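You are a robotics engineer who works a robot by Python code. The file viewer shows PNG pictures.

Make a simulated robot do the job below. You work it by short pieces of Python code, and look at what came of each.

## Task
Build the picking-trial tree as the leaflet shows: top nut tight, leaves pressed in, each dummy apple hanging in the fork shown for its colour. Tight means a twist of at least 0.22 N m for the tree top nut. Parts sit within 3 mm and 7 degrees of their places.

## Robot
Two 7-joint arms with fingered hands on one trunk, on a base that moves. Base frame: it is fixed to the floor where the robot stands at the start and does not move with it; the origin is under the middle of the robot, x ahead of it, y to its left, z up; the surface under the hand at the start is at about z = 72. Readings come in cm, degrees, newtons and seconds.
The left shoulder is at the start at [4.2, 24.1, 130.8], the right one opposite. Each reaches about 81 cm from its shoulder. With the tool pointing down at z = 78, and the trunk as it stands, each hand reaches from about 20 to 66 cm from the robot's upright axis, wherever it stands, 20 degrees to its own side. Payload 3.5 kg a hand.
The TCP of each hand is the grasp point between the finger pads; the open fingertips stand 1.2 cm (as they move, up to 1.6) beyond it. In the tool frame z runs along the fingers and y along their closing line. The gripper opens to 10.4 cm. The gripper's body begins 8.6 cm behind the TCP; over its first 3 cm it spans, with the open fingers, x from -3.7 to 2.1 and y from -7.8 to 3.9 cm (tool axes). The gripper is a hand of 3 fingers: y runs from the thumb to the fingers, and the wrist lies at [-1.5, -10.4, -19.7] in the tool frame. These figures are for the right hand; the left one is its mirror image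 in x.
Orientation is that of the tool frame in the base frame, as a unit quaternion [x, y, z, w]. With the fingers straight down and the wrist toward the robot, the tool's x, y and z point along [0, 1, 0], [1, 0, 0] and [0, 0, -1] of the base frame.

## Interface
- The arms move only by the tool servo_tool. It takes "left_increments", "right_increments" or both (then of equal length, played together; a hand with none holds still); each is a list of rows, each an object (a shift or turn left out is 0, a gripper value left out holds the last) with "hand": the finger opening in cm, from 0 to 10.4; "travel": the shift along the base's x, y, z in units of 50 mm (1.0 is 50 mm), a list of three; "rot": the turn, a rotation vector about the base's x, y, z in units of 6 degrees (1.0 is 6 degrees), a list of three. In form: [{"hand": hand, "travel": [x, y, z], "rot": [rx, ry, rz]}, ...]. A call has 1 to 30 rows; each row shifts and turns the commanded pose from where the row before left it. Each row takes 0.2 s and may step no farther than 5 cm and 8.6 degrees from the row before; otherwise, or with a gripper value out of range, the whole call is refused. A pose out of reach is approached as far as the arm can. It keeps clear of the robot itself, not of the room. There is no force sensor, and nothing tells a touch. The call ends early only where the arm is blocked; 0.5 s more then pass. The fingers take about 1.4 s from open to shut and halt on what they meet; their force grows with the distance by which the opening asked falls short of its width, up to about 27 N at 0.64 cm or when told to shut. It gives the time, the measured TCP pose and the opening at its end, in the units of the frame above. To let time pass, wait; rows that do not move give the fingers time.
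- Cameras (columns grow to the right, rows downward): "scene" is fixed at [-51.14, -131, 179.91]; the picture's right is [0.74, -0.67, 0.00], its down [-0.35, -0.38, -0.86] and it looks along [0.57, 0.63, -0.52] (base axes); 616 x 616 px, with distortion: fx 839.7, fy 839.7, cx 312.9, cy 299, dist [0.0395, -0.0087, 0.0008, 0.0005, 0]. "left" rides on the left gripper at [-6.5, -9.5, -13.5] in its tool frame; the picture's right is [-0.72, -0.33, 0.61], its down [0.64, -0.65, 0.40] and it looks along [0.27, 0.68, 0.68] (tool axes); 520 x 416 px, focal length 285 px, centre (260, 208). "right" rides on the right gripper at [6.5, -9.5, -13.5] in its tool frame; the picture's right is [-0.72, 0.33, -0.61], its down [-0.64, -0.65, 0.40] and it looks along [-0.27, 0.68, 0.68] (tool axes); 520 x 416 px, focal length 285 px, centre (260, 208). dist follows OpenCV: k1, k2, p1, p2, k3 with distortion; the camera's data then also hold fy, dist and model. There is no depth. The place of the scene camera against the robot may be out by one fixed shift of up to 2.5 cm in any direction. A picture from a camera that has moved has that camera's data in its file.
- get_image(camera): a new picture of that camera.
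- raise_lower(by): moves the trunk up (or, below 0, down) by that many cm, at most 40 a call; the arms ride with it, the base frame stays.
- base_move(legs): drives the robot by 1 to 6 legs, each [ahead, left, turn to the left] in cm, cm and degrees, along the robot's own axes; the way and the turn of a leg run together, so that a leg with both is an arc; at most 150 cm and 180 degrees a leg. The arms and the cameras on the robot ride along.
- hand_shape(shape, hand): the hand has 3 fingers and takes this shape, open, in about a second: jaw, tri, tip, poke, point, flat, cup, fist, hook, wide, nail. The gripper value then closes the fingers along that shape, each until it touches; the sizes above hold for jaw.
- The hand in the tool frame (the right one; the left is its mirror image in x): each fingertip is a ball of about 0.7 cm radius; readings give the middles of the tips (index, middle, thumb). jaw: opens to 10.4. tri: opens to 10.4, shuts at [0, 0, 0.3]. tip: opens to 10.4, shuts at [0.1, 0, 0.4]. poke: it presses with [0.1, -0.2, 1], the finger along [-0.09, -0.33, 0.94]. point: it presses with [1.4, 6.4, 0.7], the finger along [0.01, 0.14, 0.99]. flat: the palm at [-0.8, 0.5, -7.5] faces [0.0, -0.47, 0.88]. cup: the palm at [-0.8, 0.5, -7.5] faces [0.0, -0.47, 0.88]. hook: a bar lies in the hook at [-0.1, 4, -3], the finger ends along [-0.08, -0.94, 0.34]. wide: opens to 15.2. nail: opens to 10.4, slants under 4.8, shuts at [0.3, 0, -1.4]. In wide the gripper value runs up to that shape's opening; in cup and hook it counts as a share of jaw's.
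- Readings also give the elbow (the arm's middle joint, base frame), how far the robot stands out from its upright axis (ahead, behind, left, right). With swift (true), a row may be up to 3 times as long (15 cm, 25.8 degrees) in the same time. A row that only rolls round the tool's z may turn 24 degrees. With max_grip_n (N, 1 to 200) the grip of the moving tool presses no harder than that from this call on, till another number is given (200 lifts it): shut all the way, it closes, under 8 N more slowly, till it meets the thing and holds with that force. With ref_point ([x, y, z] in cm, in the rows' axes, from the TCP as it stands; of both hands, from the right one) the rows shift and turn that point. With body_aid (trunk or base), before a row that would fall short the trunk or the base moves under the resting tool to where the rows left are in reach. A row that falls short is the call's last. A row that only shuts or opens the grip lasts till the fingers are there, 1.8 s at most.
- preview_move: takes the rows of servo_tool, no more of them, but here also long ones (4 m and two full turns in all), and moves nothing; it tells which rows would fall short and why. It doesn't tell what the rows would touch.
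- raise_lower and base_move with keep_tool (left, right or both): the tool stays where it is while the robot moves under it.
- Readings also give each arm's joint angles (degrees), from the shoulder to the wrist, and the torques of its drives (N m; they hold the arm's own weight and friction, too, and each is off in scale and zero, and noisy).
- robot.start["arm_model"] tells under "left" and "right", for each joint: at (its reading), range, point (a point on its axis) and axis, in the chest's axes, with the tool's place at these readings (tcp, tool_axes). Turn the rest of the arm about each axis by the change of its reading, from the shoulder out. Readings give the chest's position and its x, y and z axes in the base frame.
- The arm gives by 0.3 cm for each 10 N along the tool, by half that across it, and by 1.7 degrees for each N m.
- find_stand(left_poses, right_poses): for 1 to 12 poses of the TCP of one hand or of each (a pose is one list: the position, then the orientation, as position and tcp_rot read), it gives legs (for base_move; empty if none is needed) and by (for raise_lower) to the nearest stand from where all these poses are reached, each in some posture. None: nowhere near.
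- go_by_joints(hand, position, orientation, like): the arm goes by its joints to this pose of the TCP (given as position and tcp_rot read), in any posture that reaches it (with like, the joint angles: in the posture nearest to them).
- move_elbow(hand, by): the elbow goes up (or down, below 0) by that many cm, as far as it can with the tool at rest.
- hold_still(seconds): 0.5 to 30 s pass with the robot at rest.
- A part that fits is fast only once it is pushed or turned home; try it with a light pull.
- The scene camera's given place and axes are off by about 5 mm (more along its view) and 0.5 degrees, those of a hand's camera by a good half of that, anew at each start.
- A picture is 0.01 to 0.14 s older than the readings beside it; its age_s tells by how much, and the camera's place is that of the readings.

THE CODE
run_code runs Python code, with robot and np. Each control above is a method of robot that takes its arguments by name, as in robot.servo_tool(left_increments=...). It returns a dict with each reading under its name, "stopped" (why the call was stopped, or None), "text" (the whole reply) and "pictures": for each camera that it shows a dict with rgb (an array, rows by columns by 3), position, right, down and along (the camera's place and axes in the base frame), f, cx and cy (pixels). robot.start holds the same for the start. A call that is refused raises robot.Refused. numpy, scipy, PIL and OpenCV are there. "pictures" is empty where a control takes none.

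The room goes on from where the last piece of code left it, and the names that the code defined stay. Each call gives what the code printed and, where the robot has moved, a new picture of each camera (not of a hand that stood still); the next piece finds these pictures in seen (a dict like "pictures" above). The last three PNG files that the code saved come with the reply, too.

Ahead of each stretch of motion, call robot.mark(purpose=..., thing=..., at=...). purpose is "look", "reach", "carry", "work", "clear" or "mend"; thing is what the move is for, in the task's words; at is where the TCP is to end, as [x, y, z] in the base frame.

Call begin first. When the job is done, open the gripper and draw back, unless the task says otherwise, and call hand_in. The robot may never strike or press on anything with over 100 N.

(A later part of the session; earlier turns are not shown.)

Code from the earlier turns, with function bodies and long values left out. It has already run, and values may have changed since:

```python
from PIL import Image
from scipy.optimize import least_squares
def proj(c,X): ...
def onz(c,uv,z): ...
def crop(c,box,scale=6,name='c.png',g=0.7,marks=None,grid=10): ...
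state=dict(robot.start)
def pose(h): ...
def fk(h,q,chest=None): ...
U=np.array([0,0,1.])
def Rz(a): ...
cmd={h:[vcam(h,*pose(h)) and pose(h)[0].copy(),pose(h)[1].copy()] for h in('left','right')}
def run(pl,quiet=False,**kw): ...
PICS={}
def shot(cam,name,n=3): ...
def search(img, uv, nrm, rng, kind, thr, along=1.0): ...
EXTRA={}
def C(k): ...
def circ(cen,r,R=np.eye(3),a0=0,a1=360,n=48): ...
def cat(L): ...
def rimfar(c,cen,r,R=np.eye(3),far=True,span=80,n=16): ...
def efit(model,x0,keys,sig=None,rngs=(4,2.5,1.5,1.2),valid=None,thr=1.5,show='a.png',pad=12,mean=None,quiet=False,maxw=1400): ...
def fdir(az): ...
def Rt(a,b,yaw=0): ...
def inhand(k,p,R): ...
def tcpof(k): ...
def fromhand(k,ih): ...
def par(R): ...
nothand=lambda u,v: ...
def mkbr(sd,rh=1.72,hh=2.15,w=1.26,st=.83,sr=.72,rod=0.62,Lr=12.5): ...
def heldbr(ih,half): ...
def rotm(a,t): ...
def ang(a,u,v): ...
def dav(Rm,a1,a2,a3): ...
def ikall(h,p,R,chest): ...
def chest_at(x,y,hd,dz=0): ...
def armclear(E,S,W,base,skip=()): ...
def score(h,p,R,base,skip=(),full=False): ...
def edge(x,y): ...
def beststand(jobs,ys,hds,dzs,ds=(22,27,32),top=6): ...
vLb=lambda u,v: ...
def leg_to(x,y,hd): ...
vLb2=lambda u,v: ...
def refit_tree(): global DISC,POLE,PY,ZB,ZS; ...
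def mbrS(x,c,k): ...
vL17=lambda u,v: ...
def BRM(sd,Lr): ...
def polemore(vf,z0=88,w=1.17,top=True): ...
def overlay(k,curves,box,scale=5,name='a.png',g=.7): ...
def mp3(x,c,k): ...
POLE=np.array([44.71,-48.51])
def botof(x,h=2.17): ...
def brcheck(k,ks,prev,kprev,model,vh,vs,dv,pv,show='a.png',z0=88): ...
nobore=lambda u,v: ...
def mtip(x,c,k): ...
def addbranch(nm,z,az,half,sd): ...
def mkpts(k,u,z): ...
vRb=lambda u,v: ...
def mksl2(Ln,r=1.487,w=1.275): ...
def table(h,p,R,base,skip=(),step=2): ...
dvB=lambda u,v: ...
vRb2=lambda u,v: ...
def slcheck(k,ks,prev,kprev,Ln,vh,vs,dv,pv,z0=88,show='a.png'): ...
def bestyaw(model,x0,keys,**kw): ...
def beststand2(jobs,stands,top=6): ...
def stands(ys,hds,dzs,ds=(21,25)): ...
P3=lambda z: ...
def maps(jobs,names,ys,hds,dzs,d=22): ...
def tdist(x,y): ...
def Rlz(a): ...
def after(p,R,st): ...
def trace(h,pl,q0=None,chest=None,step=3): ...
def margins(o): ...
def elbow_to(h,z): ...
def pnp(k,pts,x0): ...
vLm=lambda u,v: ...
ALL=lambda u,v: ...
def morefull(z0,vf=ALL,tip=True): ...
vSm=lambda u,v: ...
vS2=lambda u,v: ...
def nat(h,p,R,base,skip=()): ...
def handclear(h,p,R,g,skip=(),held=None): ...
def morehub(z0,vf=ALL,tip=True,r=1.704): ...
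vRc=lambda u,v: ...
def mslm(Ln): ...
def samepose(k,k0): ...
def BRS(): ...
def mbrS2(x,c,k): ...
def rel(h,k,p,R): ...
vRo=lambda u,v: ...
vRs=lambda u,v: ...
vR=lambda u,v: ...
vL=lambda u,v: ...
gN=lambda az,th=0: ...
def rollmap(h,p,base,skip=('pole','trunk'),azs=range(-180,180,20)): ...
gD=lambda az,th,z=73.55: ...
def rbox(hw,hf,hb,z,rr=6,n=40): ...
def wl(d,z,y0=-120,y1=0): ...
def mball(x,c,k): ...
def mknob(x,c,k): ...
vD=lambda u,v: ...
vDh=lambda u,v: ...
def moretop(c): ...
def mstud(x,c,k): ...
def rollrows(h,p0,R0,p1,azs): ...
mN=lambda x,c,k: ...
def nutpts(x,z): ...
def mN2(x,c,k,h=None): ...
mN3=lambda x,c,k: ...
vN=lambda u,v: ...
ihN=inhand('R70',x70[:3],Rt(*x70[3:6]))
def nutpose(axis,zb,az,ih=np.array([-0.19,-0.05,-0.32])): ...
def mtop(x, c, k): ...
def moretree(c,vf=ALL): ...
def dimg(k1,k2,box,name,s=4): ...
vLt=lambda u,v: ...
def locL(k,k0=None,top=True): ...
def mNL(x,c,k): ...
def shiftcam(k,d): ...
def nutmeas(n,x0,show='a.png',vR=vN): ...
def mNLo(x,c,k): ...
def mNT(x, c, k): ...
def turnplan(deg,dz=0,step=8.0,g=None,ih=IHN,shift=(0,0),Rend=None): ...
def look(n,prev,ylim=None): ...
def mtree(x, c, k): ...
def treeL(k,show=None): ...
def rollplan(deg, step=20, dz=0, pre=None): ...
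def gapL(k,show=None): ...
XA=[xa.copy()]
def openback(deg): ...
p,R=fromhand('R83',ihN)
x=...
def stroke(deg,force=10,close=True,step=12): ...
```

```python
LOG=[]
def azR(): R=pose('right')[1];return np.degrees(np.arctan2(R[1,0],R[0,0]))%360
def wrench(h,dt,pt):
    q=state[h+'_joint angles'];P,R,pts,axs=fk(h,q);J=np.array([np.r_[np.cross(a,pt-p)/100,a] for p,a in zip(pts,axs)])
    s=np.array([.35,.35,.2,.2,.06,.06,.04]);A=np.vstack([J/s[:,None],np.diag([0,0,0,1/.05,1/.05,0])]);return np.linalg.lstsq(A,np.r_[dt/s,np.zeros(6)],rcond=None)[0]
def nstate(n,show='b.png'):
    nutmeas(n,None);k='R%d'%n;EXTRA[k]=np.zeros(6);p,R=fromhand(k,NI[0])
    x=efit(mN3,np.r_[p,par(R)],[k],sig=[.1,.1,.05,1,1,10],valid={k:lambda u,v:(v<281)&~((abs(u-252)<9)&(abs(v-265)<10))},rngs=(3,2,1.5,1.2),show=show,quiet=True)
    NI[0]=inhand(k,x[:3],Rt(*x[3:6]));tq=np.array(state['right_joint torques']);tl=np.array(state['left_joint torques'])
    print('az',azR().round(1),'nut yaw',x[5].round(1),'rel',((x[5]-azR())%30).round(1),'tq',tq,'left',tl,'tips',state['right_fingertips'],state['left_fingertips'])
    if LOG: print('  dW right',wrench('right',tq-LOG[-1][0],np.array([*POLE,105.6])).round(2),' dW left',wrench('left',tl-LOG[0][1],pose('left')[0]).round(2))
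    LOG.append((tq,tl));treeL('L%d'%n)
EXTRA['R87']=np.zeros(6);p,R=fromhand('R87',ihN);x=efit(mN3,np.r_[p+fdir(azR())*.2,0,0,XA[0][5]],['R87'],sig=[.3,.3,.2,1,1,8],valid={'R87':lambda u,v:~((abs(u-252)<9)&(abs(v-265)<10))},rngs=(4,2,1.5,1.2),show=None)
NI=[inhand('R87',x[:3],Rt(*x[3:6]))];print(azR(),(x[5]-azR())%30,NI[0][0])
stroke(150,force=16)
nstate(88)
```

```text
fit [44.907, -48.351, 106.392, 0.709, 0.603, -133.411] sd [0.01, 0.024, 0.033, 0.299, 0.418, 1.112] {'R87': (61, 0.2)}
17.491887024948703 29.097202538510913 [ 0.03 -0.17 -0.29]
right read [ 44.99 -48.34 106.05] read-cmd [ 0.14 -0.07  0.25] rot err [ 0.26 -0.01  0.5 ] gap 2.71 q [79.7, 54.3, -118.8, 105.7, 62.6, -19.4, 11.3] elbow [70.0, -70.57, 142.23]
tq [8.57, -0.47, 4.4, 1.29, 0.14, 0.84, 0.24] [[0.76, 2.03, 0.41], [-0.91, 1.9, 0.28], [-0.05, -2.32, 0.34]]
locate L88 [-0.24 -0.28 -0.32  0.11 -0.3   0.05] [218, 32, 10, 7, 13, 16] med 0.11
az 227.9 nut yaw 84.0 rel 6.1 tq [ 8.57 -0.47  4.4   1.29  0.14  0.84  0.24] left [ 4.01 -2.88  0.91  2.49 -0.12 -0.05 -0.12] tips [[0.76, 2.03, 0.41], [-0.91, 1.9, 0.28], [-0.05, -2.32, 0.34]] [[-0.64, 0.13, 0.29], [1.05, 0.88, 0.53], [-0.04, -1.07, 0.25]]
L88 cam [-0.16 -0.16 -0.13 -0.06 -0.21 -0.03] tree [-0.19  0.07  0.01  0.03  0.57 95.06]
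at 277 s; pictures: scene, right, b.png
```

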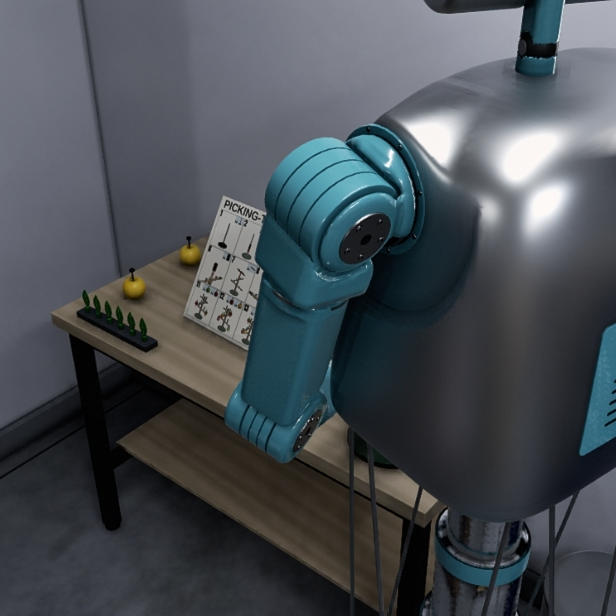

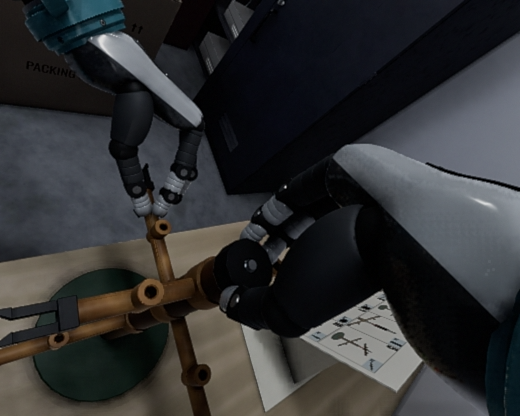

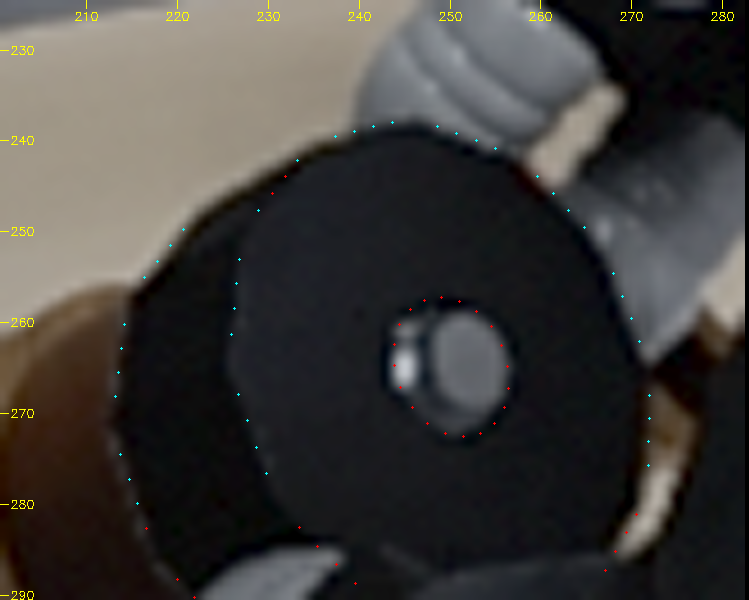

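```python
stroke(45,force=16,close=False,step=7.5)
nstate(89)
```

```text
right read [ 45.01 -48.32 106.05] read-cmd [ 0.16 -0.05  0.27] rot err [ 0.35 -0.11  0.35] gap 2.64 q [55.1, 53.5, -92.8, 117.2, 17.8, -58.6, 76.1] elbow [69.15, -72.89, 135.45]
tq [7.59, 0.01, 4.09, 3.06, -0.2, 0.89, 0.33] [[0.61, 2.15, 0.33], [-1.07, 1.94, 0.36], [0.03, -2.34, 0.23]]
locate L89 [-0.19 -0.22 -0.33  0.04 -0.24 -0.03] [215, 34, 11, 5, 13, 15] med 0.09
az 182.7 nut yaw 37.6 rel 4.8 tq [ 7.59  0.01  4.09  3.06 -0.2   0.89  0.33] left [ 4.16 -2.08  0.31  2.68  0.07 -0.17 -0.24] tips [[0.61, 2.15, 0.33], [-1.07, 1.94, 0.36], [0.03, -2.34, 0.23]] [[-0.64, 0.13, 0.29], [1.05, 0.88, 0.53], [-0.04, -1.07, 0.25]]
  dW right [-0.12 -2.15  3.35  0.12 -0.03 -0.02]  dW left [-2.03 -1.67  0.79 -0.01  0.04 -0.03]
L89 cam [-0.11 -0.14 -0.16 -0.1  -0.17 -0.08] tree [-0.1   0.07 -0.05 -0.04  0.44 95.03]
at 279 s; pictures: scene, right, b.png
```

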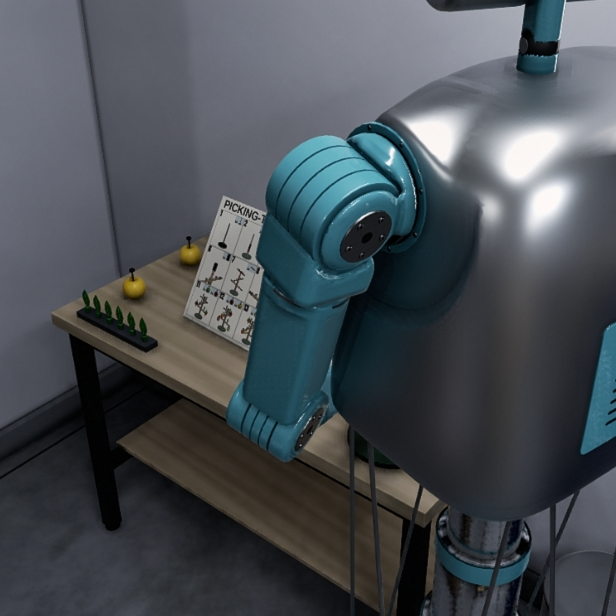

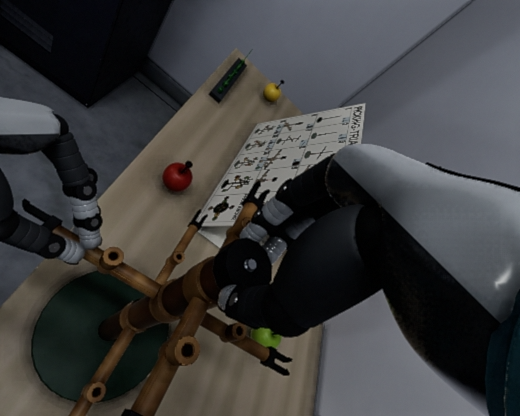

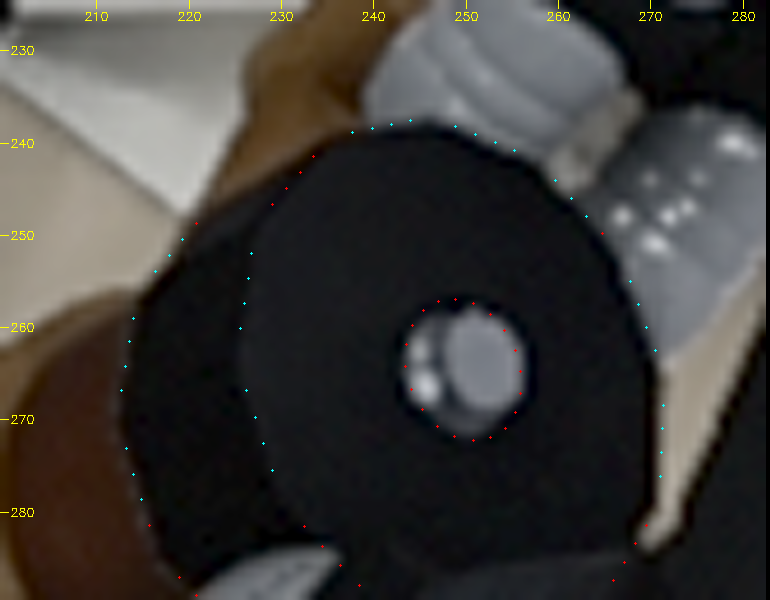

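```python
stroke(35,force=16,close=False,step=7.5)
nstate(90)
```

```text
right read [ 45.05 -48.36 106.04] read-cmd [ 0.2  -0.09  0.27] rot err [0.17 0.19 0.44] gap 2.64 q [49.8, 42.8, -86.1, 115.6, 16.3, -89.1, 103.2] elbow [65.18, -70.55, 131.67]
tq [8.74, -0.77, 4.66, 2.48, -0.61, 0.66, 0.32] [[0.47, 2.1, 0.39], [-1.12, 1.92, 0.33], [0.1, -2.3, 0.35]]
locate L90 [-0.2  -0.26 -0.4   0.09 -0.28  0.04] [223, 28, 11, 7, 12, 15] med 0.09
az 147.8 nut yaw 0.7 rel 2.9 tq [ 8.74 -0.77  4.66  2.48 -0.61  0.66  0.32] left [ 4.34 -2.8   0.56  2.09 -0.09 -0.11 -0.16] tips [[0.47, 2.1, 0.39], [-1.12, 1.92, 0.33], [0.1, -2.3, 0.35]] [[-0.64, 0.13, 0.29], [1.05, 0.88, 0.53], [-0.04, -1.07, 0.25]]
  dW right [ 1.    1.29  0.95 -0.01 -0.04  0.  ]  dW left [ 1.4   0.97 -1.85  0.01  0.01 -0.02]
L90 cam [-0.13 -0.17 -0.23 -0.05 -0.22 -0.03] tree [-0.12  0.04 -0.04 -0.08  0.46 95.02]
at 281 s; pictures: scene, right, b.png
```

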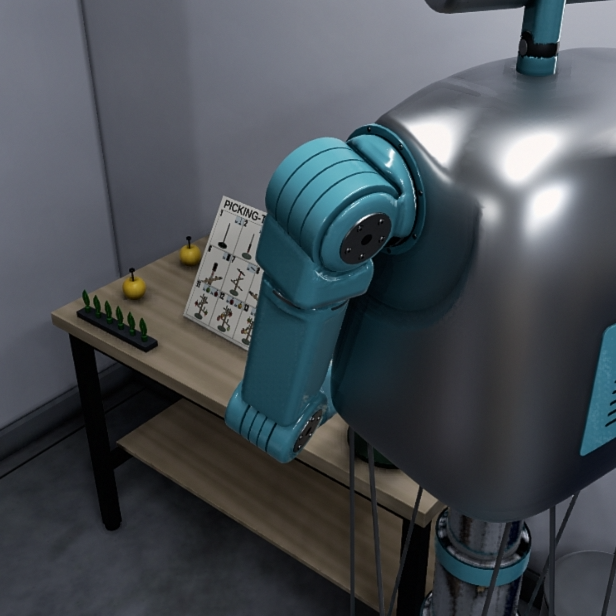

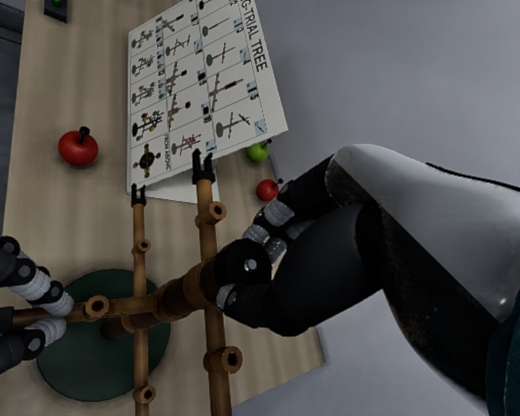

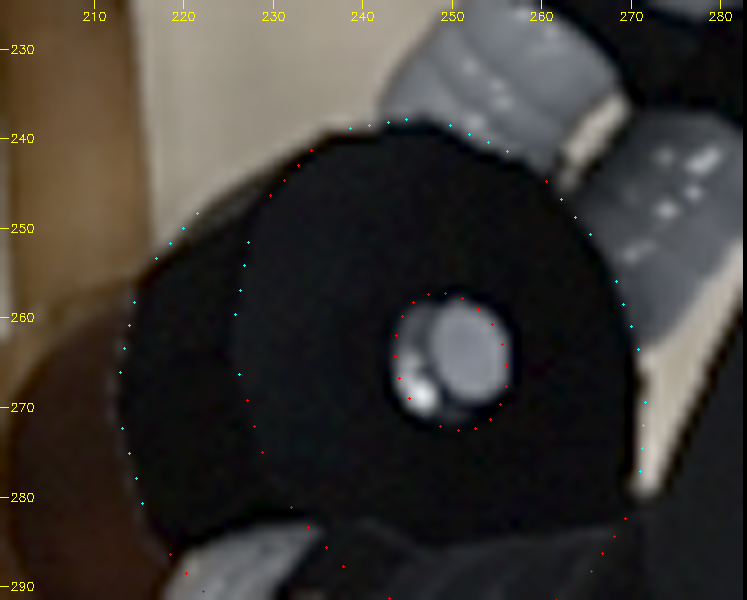

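```python
def nutyaw(k,ih,vmax=281):
    c=C(k);img=PICS[k]['rgb'].astype(np.float32);p,R=fromhand(k,ih);az=np.degrees(np.arctan2(tcpof(k)[1][1,0],tcpof(k)[1][0,0]))
    A,B=cat([circ(p,1.735,n=180)]);ua=proj(c,A);t=proj(c,B)-ua;t/=np.linalg.norm(t,axis=1)[:,None];n_=np.c_[-t[:,1],t[:,0]]
    q,ok,m=search(img,ua,n_,2.5,'edge',1.5,along=.4);ok&=(ua[:,1]<vmax)&((ua[:,0]>233))
    A2,B2=rimfar(c,p-U*1.47,1.735,far=False,span=75,n=76);ub=proj(c,A2);t=proj(c,B2)-ub;t/=np.linalg.norm(t,axis=1)[:,None];n2=np.c_[-t[:,1],t[:,0]]
    q2,ok2,m2=search(img,ub,n2,2.5,'edge',1.5,along=.4);ok2&=(ub[:,1]<vmax+3)
    X=[np.array([onz(c,u,p[2]) for u in q[ok]]),np.array([onz(c,u,p[2]-1.47) for u in q2[ok2]])];res=[]
    for yaw in np.arange(0,30,1.):
        def f(x):
            o=[]
            for i,Y in enumerate(X):
                d=Y[:,:2]-p[:2]-x[2*i:2*i+2];a=np.degrees(np.arctan2(d[:,1],d[:,0]))-az-yaw;o.append(np.linalg.norm(d,axis=1)*np.cos(np.radians(a%30-15))-1.706-x[4+i])
            return np.r_[np.concatenate(o)/.02,x/np.array([.15]*4+[.03]*2)]
        res.append(least_squares(f,np.zeros(6),loss='cauchy').cost)
    res=np.array(res);return int(res.argmin()),round(res.min(),1),round(res.max(),1)
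for k in ('R87','R88','R89','R90'): print(k,nutyaw(k,NI[0]))
T=[crop(PICS[k],(208,228,282,295),6,None,g=.45) for k in ('R88','R89','R90')];Image.fromarray(np.hstack(T)).save('a.png')
dimg('L89','L90',(400,30,520,190),'b.png',5)
```

```text
R87 (28, np.float64(28.9), np.float64(76.4))
R88 (6, np.float64(24.4), np.float64(74.8))
R89 (5, np.float64(26.4), np.float64(80.1))
R90 (2, np.float64(32.8), np.float64(82.8))
at 281 s; pictures: a.png, b.png
```

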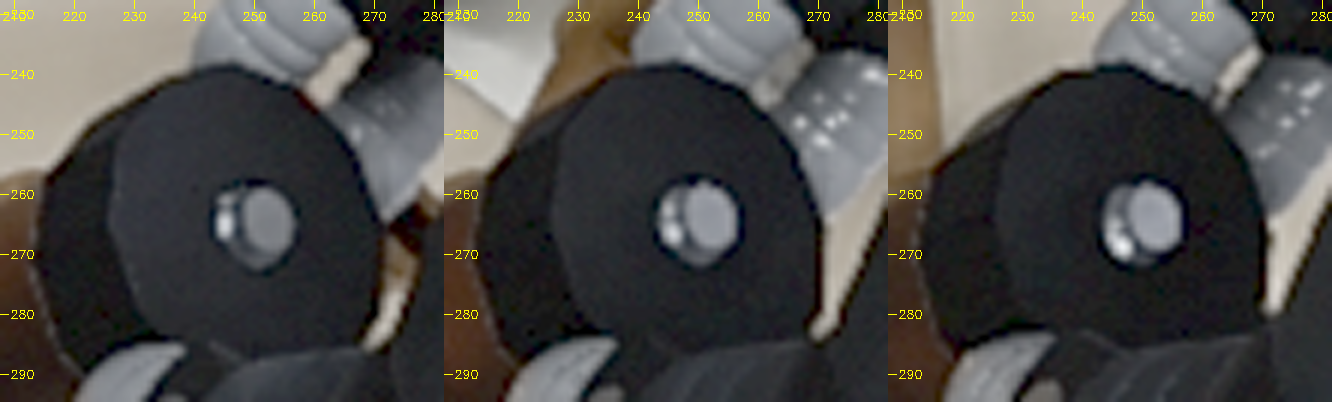

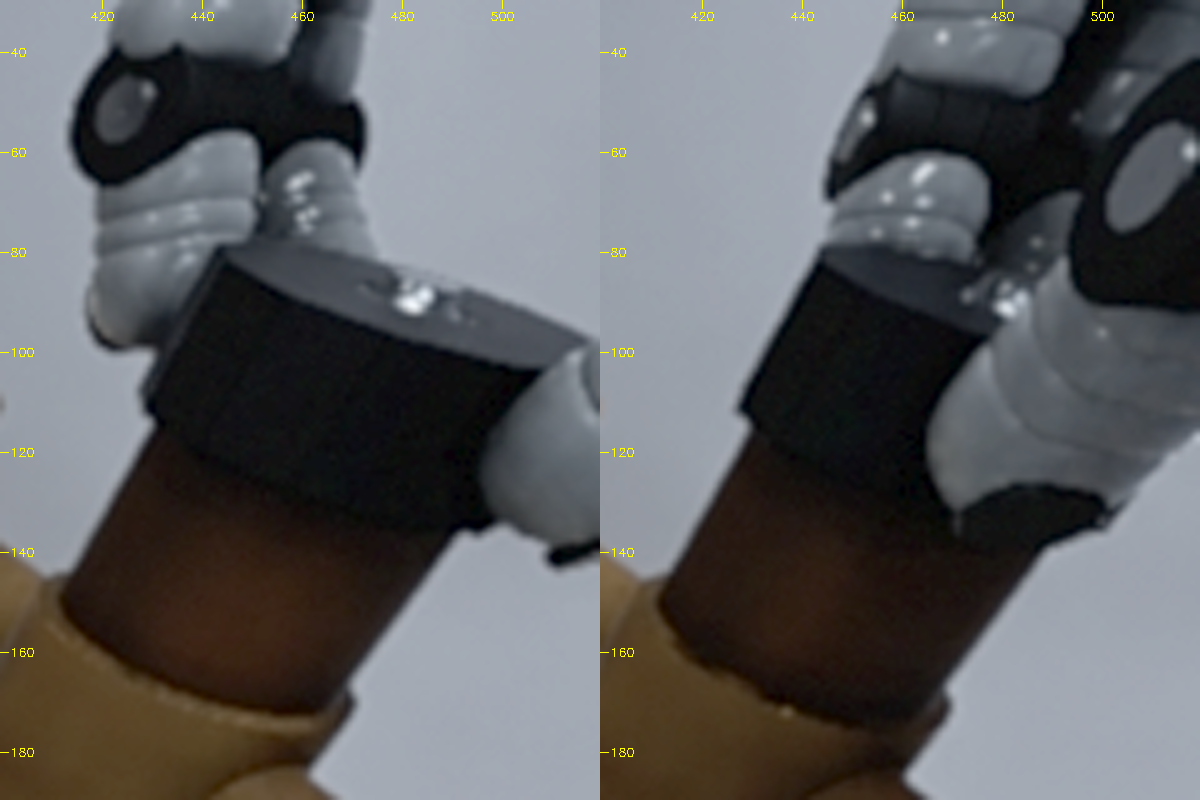

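```python
stroke(38,force=16,close=False,step=7.5)
nstate(91);print(nutyaw('R91',NI[0]))
```

```text
right read [ 44.96 -48.37 106.02] read-cmd [ 0.11 -0.1   0.26] rot err [0.29 0.21 0.55] gap 2.72 q [45.5, 29.3, -75.8, 103.6, 21.5, -113.2, 127.2] elbow [59.34, -68.2, 128.04]
tq [10.38, -1.42, 4.47, 2.4, -0.72, 0.46, 0.35] [[0.47, 2.1, 0.39], [-1.12, 1.92, 0.33], [0.03, -2.19, 0.32]]
locate L91 [-0.09 -0.33 -0.49  0.71  0.26  0.11] [173, 18, 12, 12, 12, 14] med 0.12
az 109.9 nut yaw -36.1 rel 4.0 tq [10.38 -1.42  4.47  2.4  -0.72  0.46  0.35] left [ 4.25 -1.84  0.34  2.48  0.06 -0.2  -0.24] tips [[0.47, 2.1, 0.39], [-1.12, 1.92, 0.33], [0.03, -2.19, 0.32]] [[-0.64, 0.13, 0.29], [1.05, 0.88, 0.53], [-0.04, -1.07, 0.25]]
  dW right [ 0.09 -0.24  1.75 -0.01 -0.03 -0.03]  dW left [-2.03 -1.37  0.42 -0.02  0.03 -0.05]
L91 cam [-0.43  0.05 -0.21  0.32 -0.03 -0.  ] tree [-0.35  0.03  0.03 -0.04  0.39 94.58]
(5, np.float64(29.8), np.float64(68.7))
at 283 s; pictures: scene, right, b.png
```

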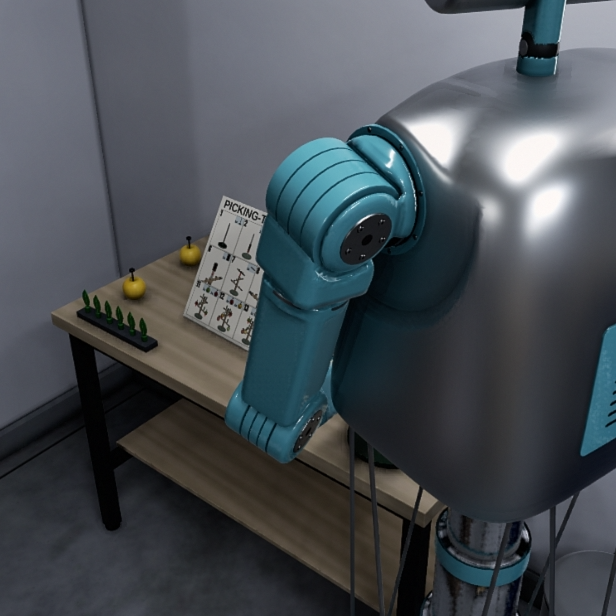

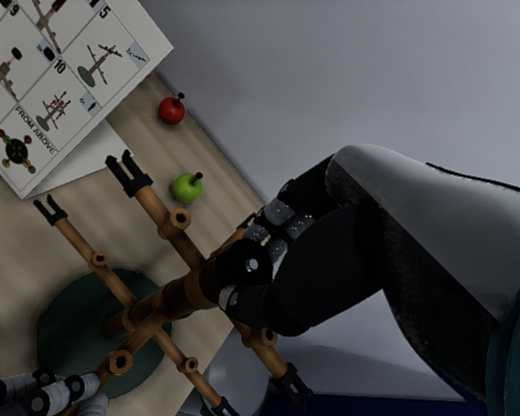

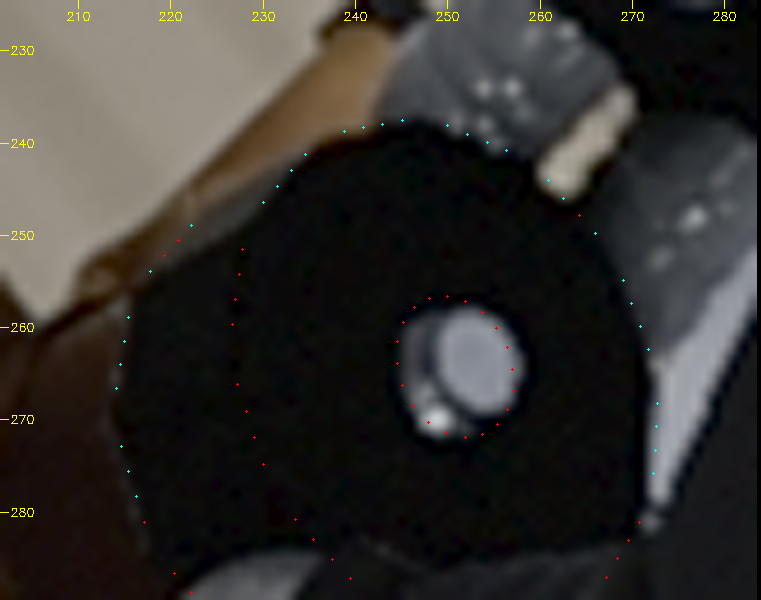

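```python
def nutmeas(n,x0=None):
    kl,kr='L%d'%n,'R%d'%n;shot('left',kl);shot('right',kr);locL(kl,LREF[0],top=False);LREF[0]=kl
LREF=['L90']
openback(210)
look(92,87);gapL('L92','c.png');treeL('L92')
tqo=np.array(state['right_joint torques'])
EXTRA['R92']=np.zeros(6);p,R=fromhand('R92',NI[0]);x=efit(mN3,np.r_[p,0,0,XA[0][5]],['R92'],sig=[.3,.3,.2,1,1,8],valid={'R92':lambda u,v:~((abs(u-252)<9)&(abs(v-265)<10))},rngs=(4,2,1.5,1.2),show='b.png')
NI=[inhand('R92',x[:3],Rt(*x[3:6]))];print(azR(),(x[5]-azR())%30,NI[0][0])
```

```text
right read [ 45.01 -48.4  106.11] read-cmd [ 0.16 -0.13  0.35] rot err [0.25 0.03 0.21] gap 5.17 q [72.2, 31.0, -101.2, 65.3, 118.7, -80.4, -120.0] elbow [60.92, -62.66, 137.99]
locate L92 [-0.21 -0.31 -0.43  0.13 -0.35  0.11] [220, 31, 11, 12, 13, 14] med 0.11
tq [11.44, 0.41, 3.6, 0.04, 0.35, -0.39, 0.03] [4.37, -1.74, 0.52, 2.27, -0.02, -0.28, -0.21] [[0.63, 3.3, 0.39], [-1.09, 3.26, 0.4], [0.06, -3.42, 0.24]] 287.5
L92 nut [  44.57  -48.65  106.24   -0.85    0.34 -143.07] D [ 44.57 -48.64 104.65] gap 0.12
L92 cam [-0.14 -0.21 -0.26 -0.02 -0.27  0.02] tree [-0.18  0.03  0.04 -0.05  0.55 95.11]
fit [45.02, -48.226, 106.187, 0.929, -0.778, -154.697] sd [0.025, 0.01, 0.036, 0.473, 0.33, 1.149] {'R92': (52, 0.16)}
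319.61285464808225 5.690602183972658 [ 0.06 -0.17 -0.17]
at 288 s; pictures: scene, right, a.png, c.png, b.png
```

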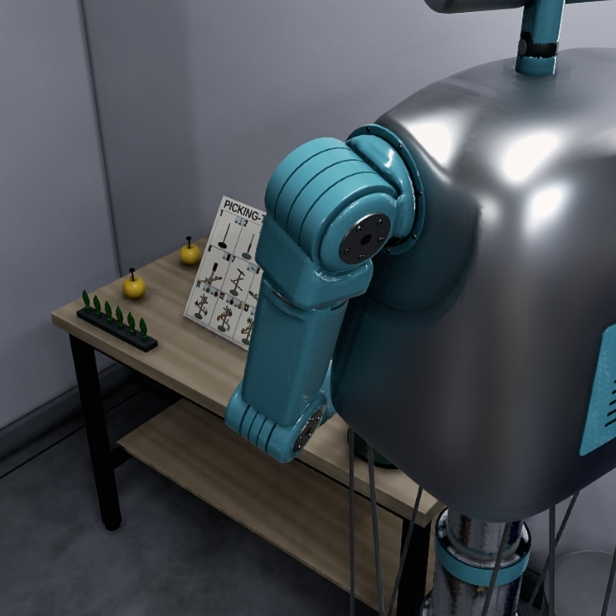

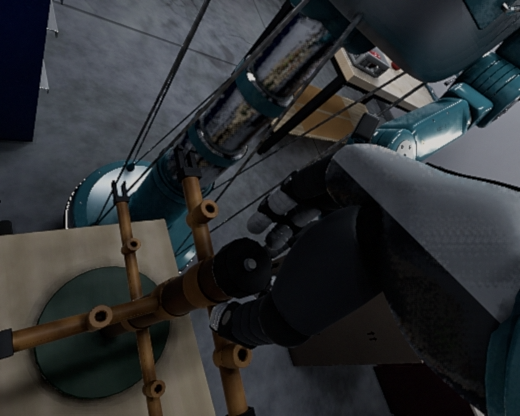

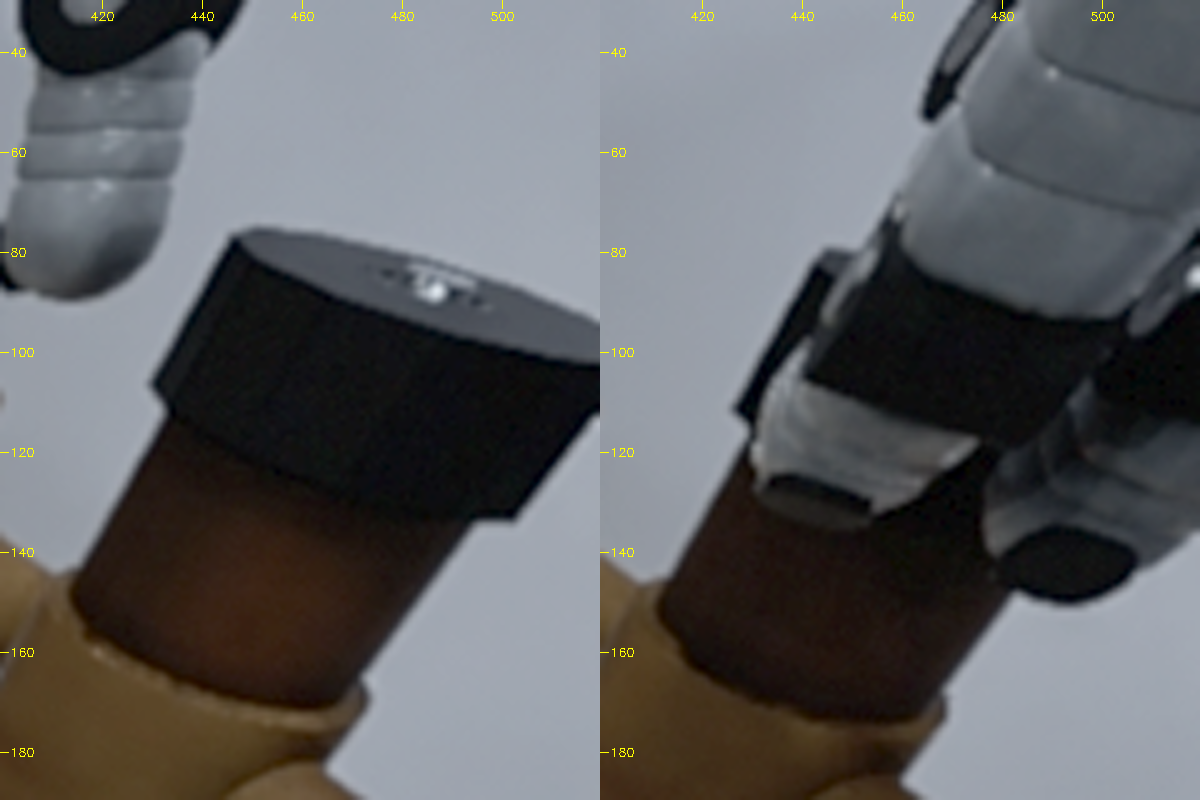

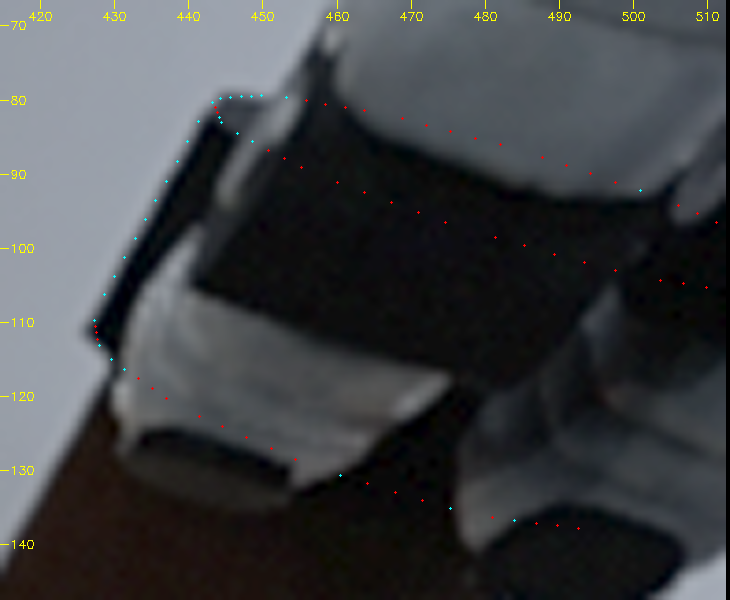

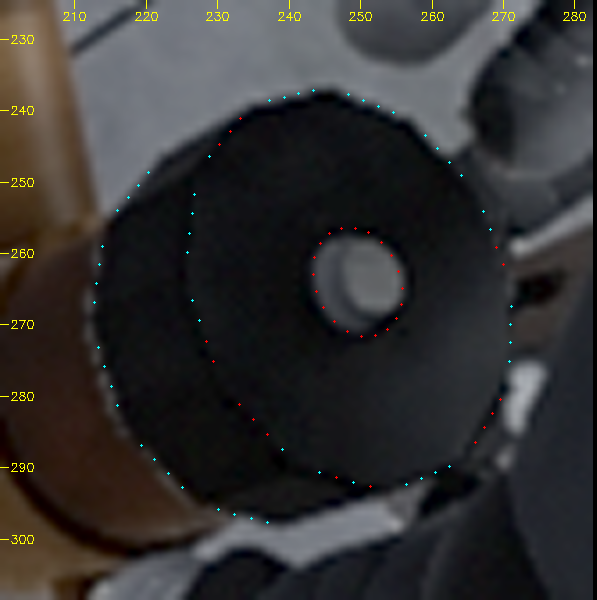

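```python
LOG[:]=[LOG[0],(tqo,LOG[0][1])]
stroke(60,force=16,step=7.5)
nstate(93);print(nutyaw('R93',NI[0]))
```

```text
right read [ 44.84 -48.42 106.02] read-cmd [-0.01 -0.15  0.28] rot err [-0.1  -0.23  0.3 ] gap 2.61 q [71.1, 50.5, -103.8, 91.1, 113.7, -38.8, -66.0] elbow [68.66, -69.46, 139.57]
tq [9.7, 1.34, 3.91, 0.72, 0.41, -0.03, 0.22] [[0.66, 2.05, 0.38], [-1.13, 1.91, 0.27], [-0.11, -2.27, 0.31]]
locate L93 [-0.23 -0.32 -0.43  0.09 -0.39  0.07] [222, 30, 11, 11, 12, 15] med 0.11
az 259.7 nut yaw 149.4 rel 9.7 tq [ 9.7   1.34  3.91  0.72  0.41 -0.03  0.22] left [ 3.92 -1.75  0.42  1.59  0.04 -0.44 -0.26] tips [[0.66, 2.05, 0.38], [-1.13, 1.91, 0.27], [-0.11, -2.27, 0.31]] [[-0.64, 0.13, 0.29], [1.05, 0.88, 0.53], [-0.03, -1.1, 0.29]]
  dW right [-1.45  0.45 -1.75  0.05  0.   -0.27]  dW left [-0.34  0.31 -2.44  0.01  0.04  0.01]
L93 cam [-0.14 -0.23 -0.26 -0.05 -0.29 -0.02] tree [-0.2  -0.    0.05 -0.16  0.64 94.92]
(10, np.float64(24.7), np.float64(68.3))
at 291 s; pictures: scene, right, b.png
```

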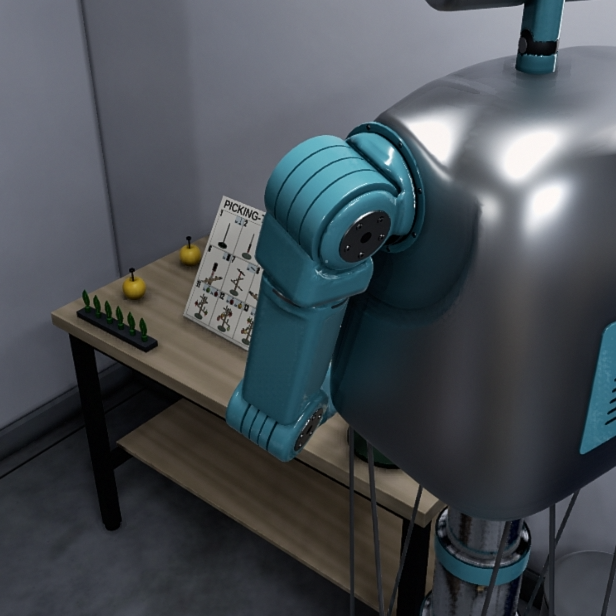

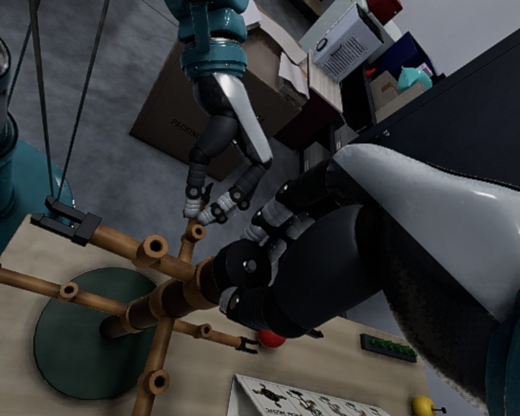

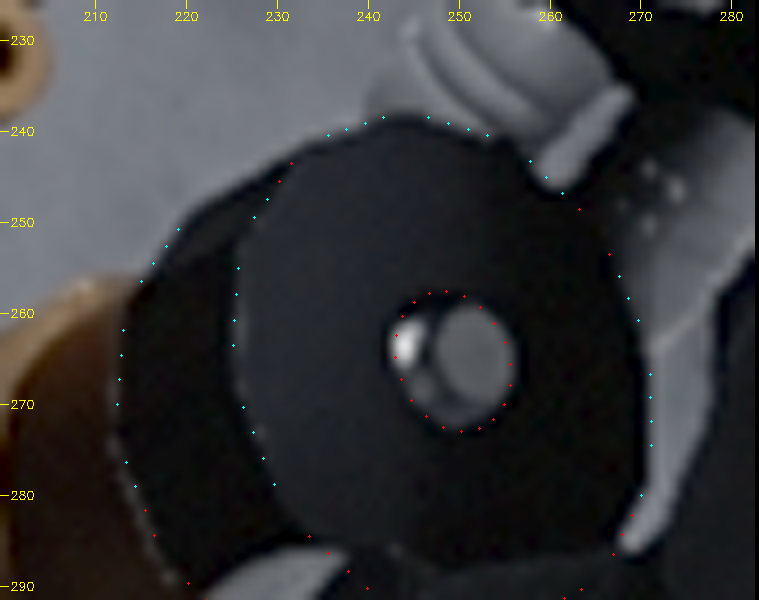

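```python
stroke(42,force=16,close=False,step=7.5)
nstate(94);print(nutyaw('R94',NI[0]))
```

```text
right read [ 44.89 -48.41 106.02] read-cmd [ 0.04 -0.14  0.3 ] rot err [ 0.04 -0.11  0.3 ] gap 2.6 q [68.3, 56.9, -105.0, 109.2, 45.4, -28.8, 30.0] elbow [70.36, -72.07, 139.47]
tq [7.89, 2.11, 4.1, 2.03, 0.16, 0.57, 0.28] [[0.66, 2.05, 0.38], [-1.2, 1.82, 0.21], [-0.11, -2.27, 0.31]]
locate L94 [-0.22 -0.34 -0.42  0.1  -0.38  0.1 ] [218, 28, 12, 9, 13, 15] med 0.1
az 217.7 nut yaw 107.4 rel 9.7 tq [7.89 2.11 4.1  2.03 0.16 0.57 0.28] left [ 3.87 -2.03  0.47  1.5  -0.05 -0.3  -0.21] tips [[0.66, 2.05, 0.38], [-1.2, 1.82, 0.21], [-0.11, -2.27, 0.31]] [[-0.64, 0.13, 0.29], [1.05, 0.88, 0.53], [-0.03, -1.1, 0.29]]
  dW right [-2.13  0.42 -0.48  0.08  0.03  0.1 ]  dW left [ 0.48  0.74 -2.69  0.01  0.01 -0.03]
L94 cam [-0.13 -0.25 -0.26 -0.05 -0.29  0.02] tree [-0.21 -0.01  0.03 -0.22  0.77 94.88]
(10, np.float64(21.3), np.float64(69.6))
at 295 s; pictures: scene, right, b.png
```

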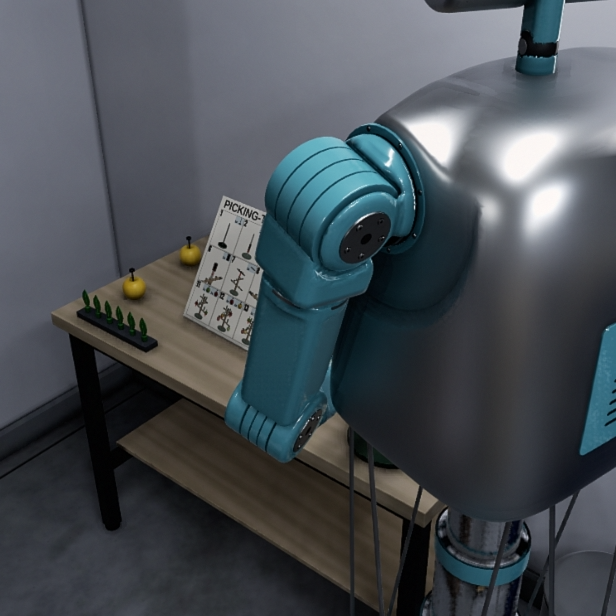

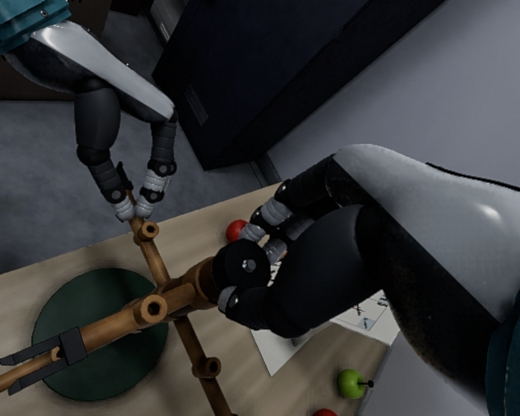

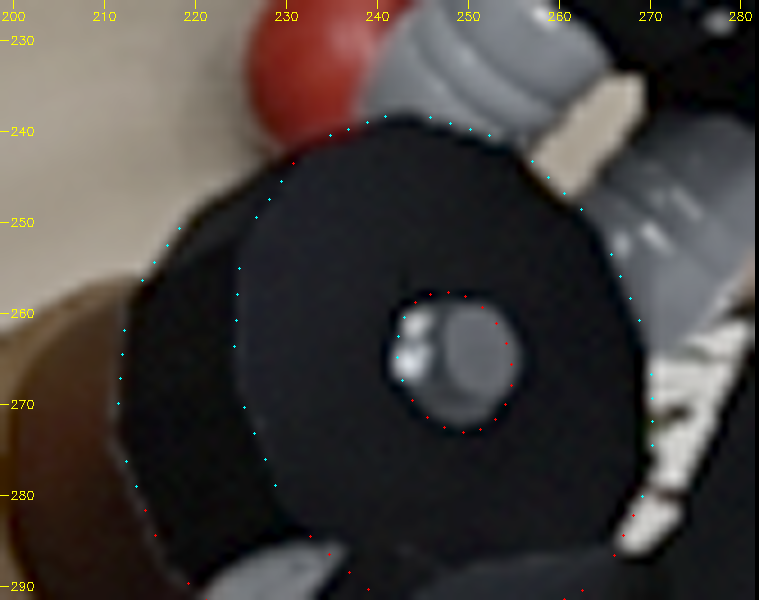

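```python
stroke(40,force=16,close=False,step=7.5)
nstate(95);print(nutyaw('R95',NI[0]))
```

```text
right read [ 45.14 -48.34 106.04] read-cmd [ 0.29 -0.07  0.33] rot err [ 0.11 -0.35 -0.04] gap 2.52 q [52.4, 52.2, -89.3, 117.8, 17.1, -64.5, 79.1] elbow [68.55, -72.98, 134.25]
tq [7.09, 0.35, 3.49, 3.12, -0.01, 0.67, 0.36] [[0.69, 1.96, 0.37], [-1.05, 1.78, 0.38], [0.04, -2.3, 0.31]]
locate L95 [-0.2  -0.34 -0.4   0.08 -0.35  0.11] [222, 29, 11, 4, 13, 15] med 0.09
az 177.4 nut yaw 68.2 rel 10.9 tq [ 7.09  0.35  3.49  3.12 -0.01  0.67  0.36] left [ 3.76 -1.72  0.2   1.6   0.12 -0.38 -0.29] tips [[0.69, 1.96, 0.37], [-1.05, 1.78, 0.38], [0.04, -2.3, 0.31]] [[-0.64, 0.13, 0.29], [1.05, 0.88, 0.53], [-0.03, -1.1, 0.29]]
  dW right [-1.37 -0.38  0.12  0.08 -0.07 -0.04]  dW left [-0.29 -0.12 -2.65 -0.01  0.04 -0.01]
L95 cam [-0.14 -0.27 -0.26 -0.03 -0.28  0.05] tree [-0.21 -0.01  0.03 -0.18  0.66 94.81]
(11, np.float64(30.2), np.float64(76.5))
at 297 s; pictures: scene, right, b.png
```

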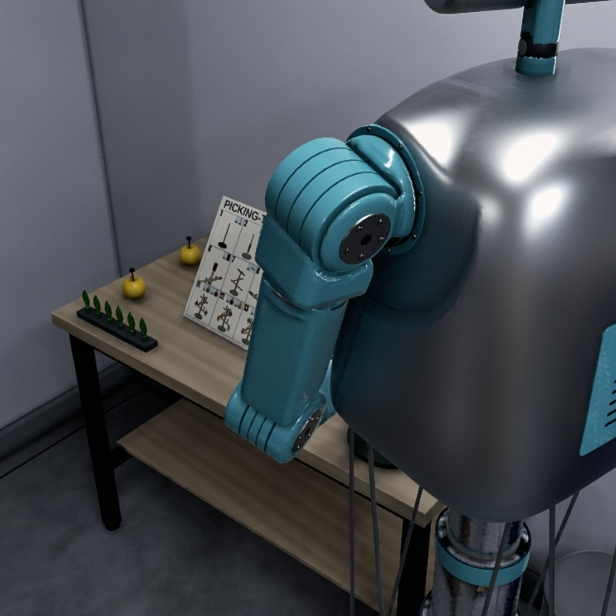

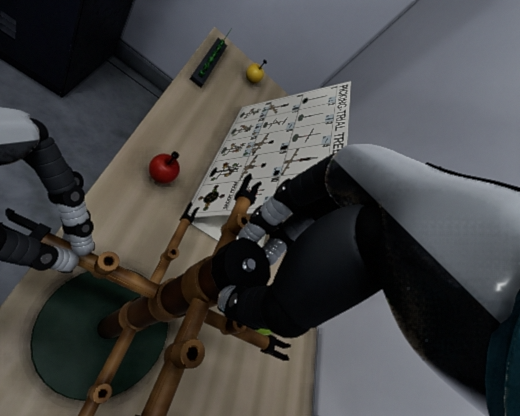

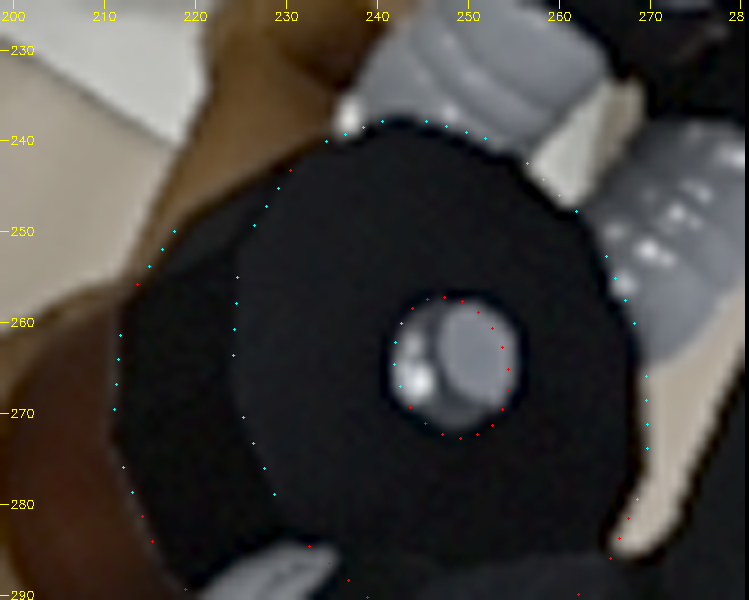

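```python
def nutz(k,yaw,umax=492):
    xa_=efit(mNT,[44.55,-48.64,106.2,0,0,yaw],[k],sig=[.03,.03,.5,.3,.3,4],valid={k:lambda u,v:(u<umax)},rngs=(4,3,2,1.5,1.2),show=None,quiet=True)
    xh=efit(lambda x,c,k:cat([rimfar(c,x[:3],1.704,far=False,span=75,n=30),rimfar(c,np.array(x[:3])-U*2.17,1.704,far=False,span=40,n=14)]),[44.55,-48.64,102.55],[k],sig=[.03,.03,.3],rngs=(3,2,1.5),show=None,quiet=True)
    print(k,xa_.round(3),xh.round(3),'nut top - hub top',(xa_[2]-xh[2]).round(3))
for k,y in (('L78',-151),('L81',-153),('L83',-151.7),('L85',-138),('L87',-134),('L89',37.6),('L95',68.2)): 
    nutz(k,y) if k in('L85','L87','L89','L95') else None
dimg('L89','L95',(400,60,520,190),'a.png',5)
crop(PICS['L95'],(415,90,515,150),12,'b.png',g=.4)
```

```text
L85 [  44.55  -48.65  106.38   -0.04    0.16 -137.57] [ 44.56 -48.64 102.58] nut top - hub top 3.806
L87 [  44.55  -48.65  106.29   -0.05    0.08 -134.67] [ 44.56 -48.64 102.56] nut top - hub top 3.726
L89 [ 44.54 -48.64 106.19   0.12   0.05  39.54] [ 44.54 -48.63 102.62] nut top - hub top 3.569
L95 [ 44.54 -48.65 106.13   0.01   0.16  69.14] [ 44.55 -48.66 102.57] nut top - hub top 3.561
at 297 s; pictures: a.png, b.png
```

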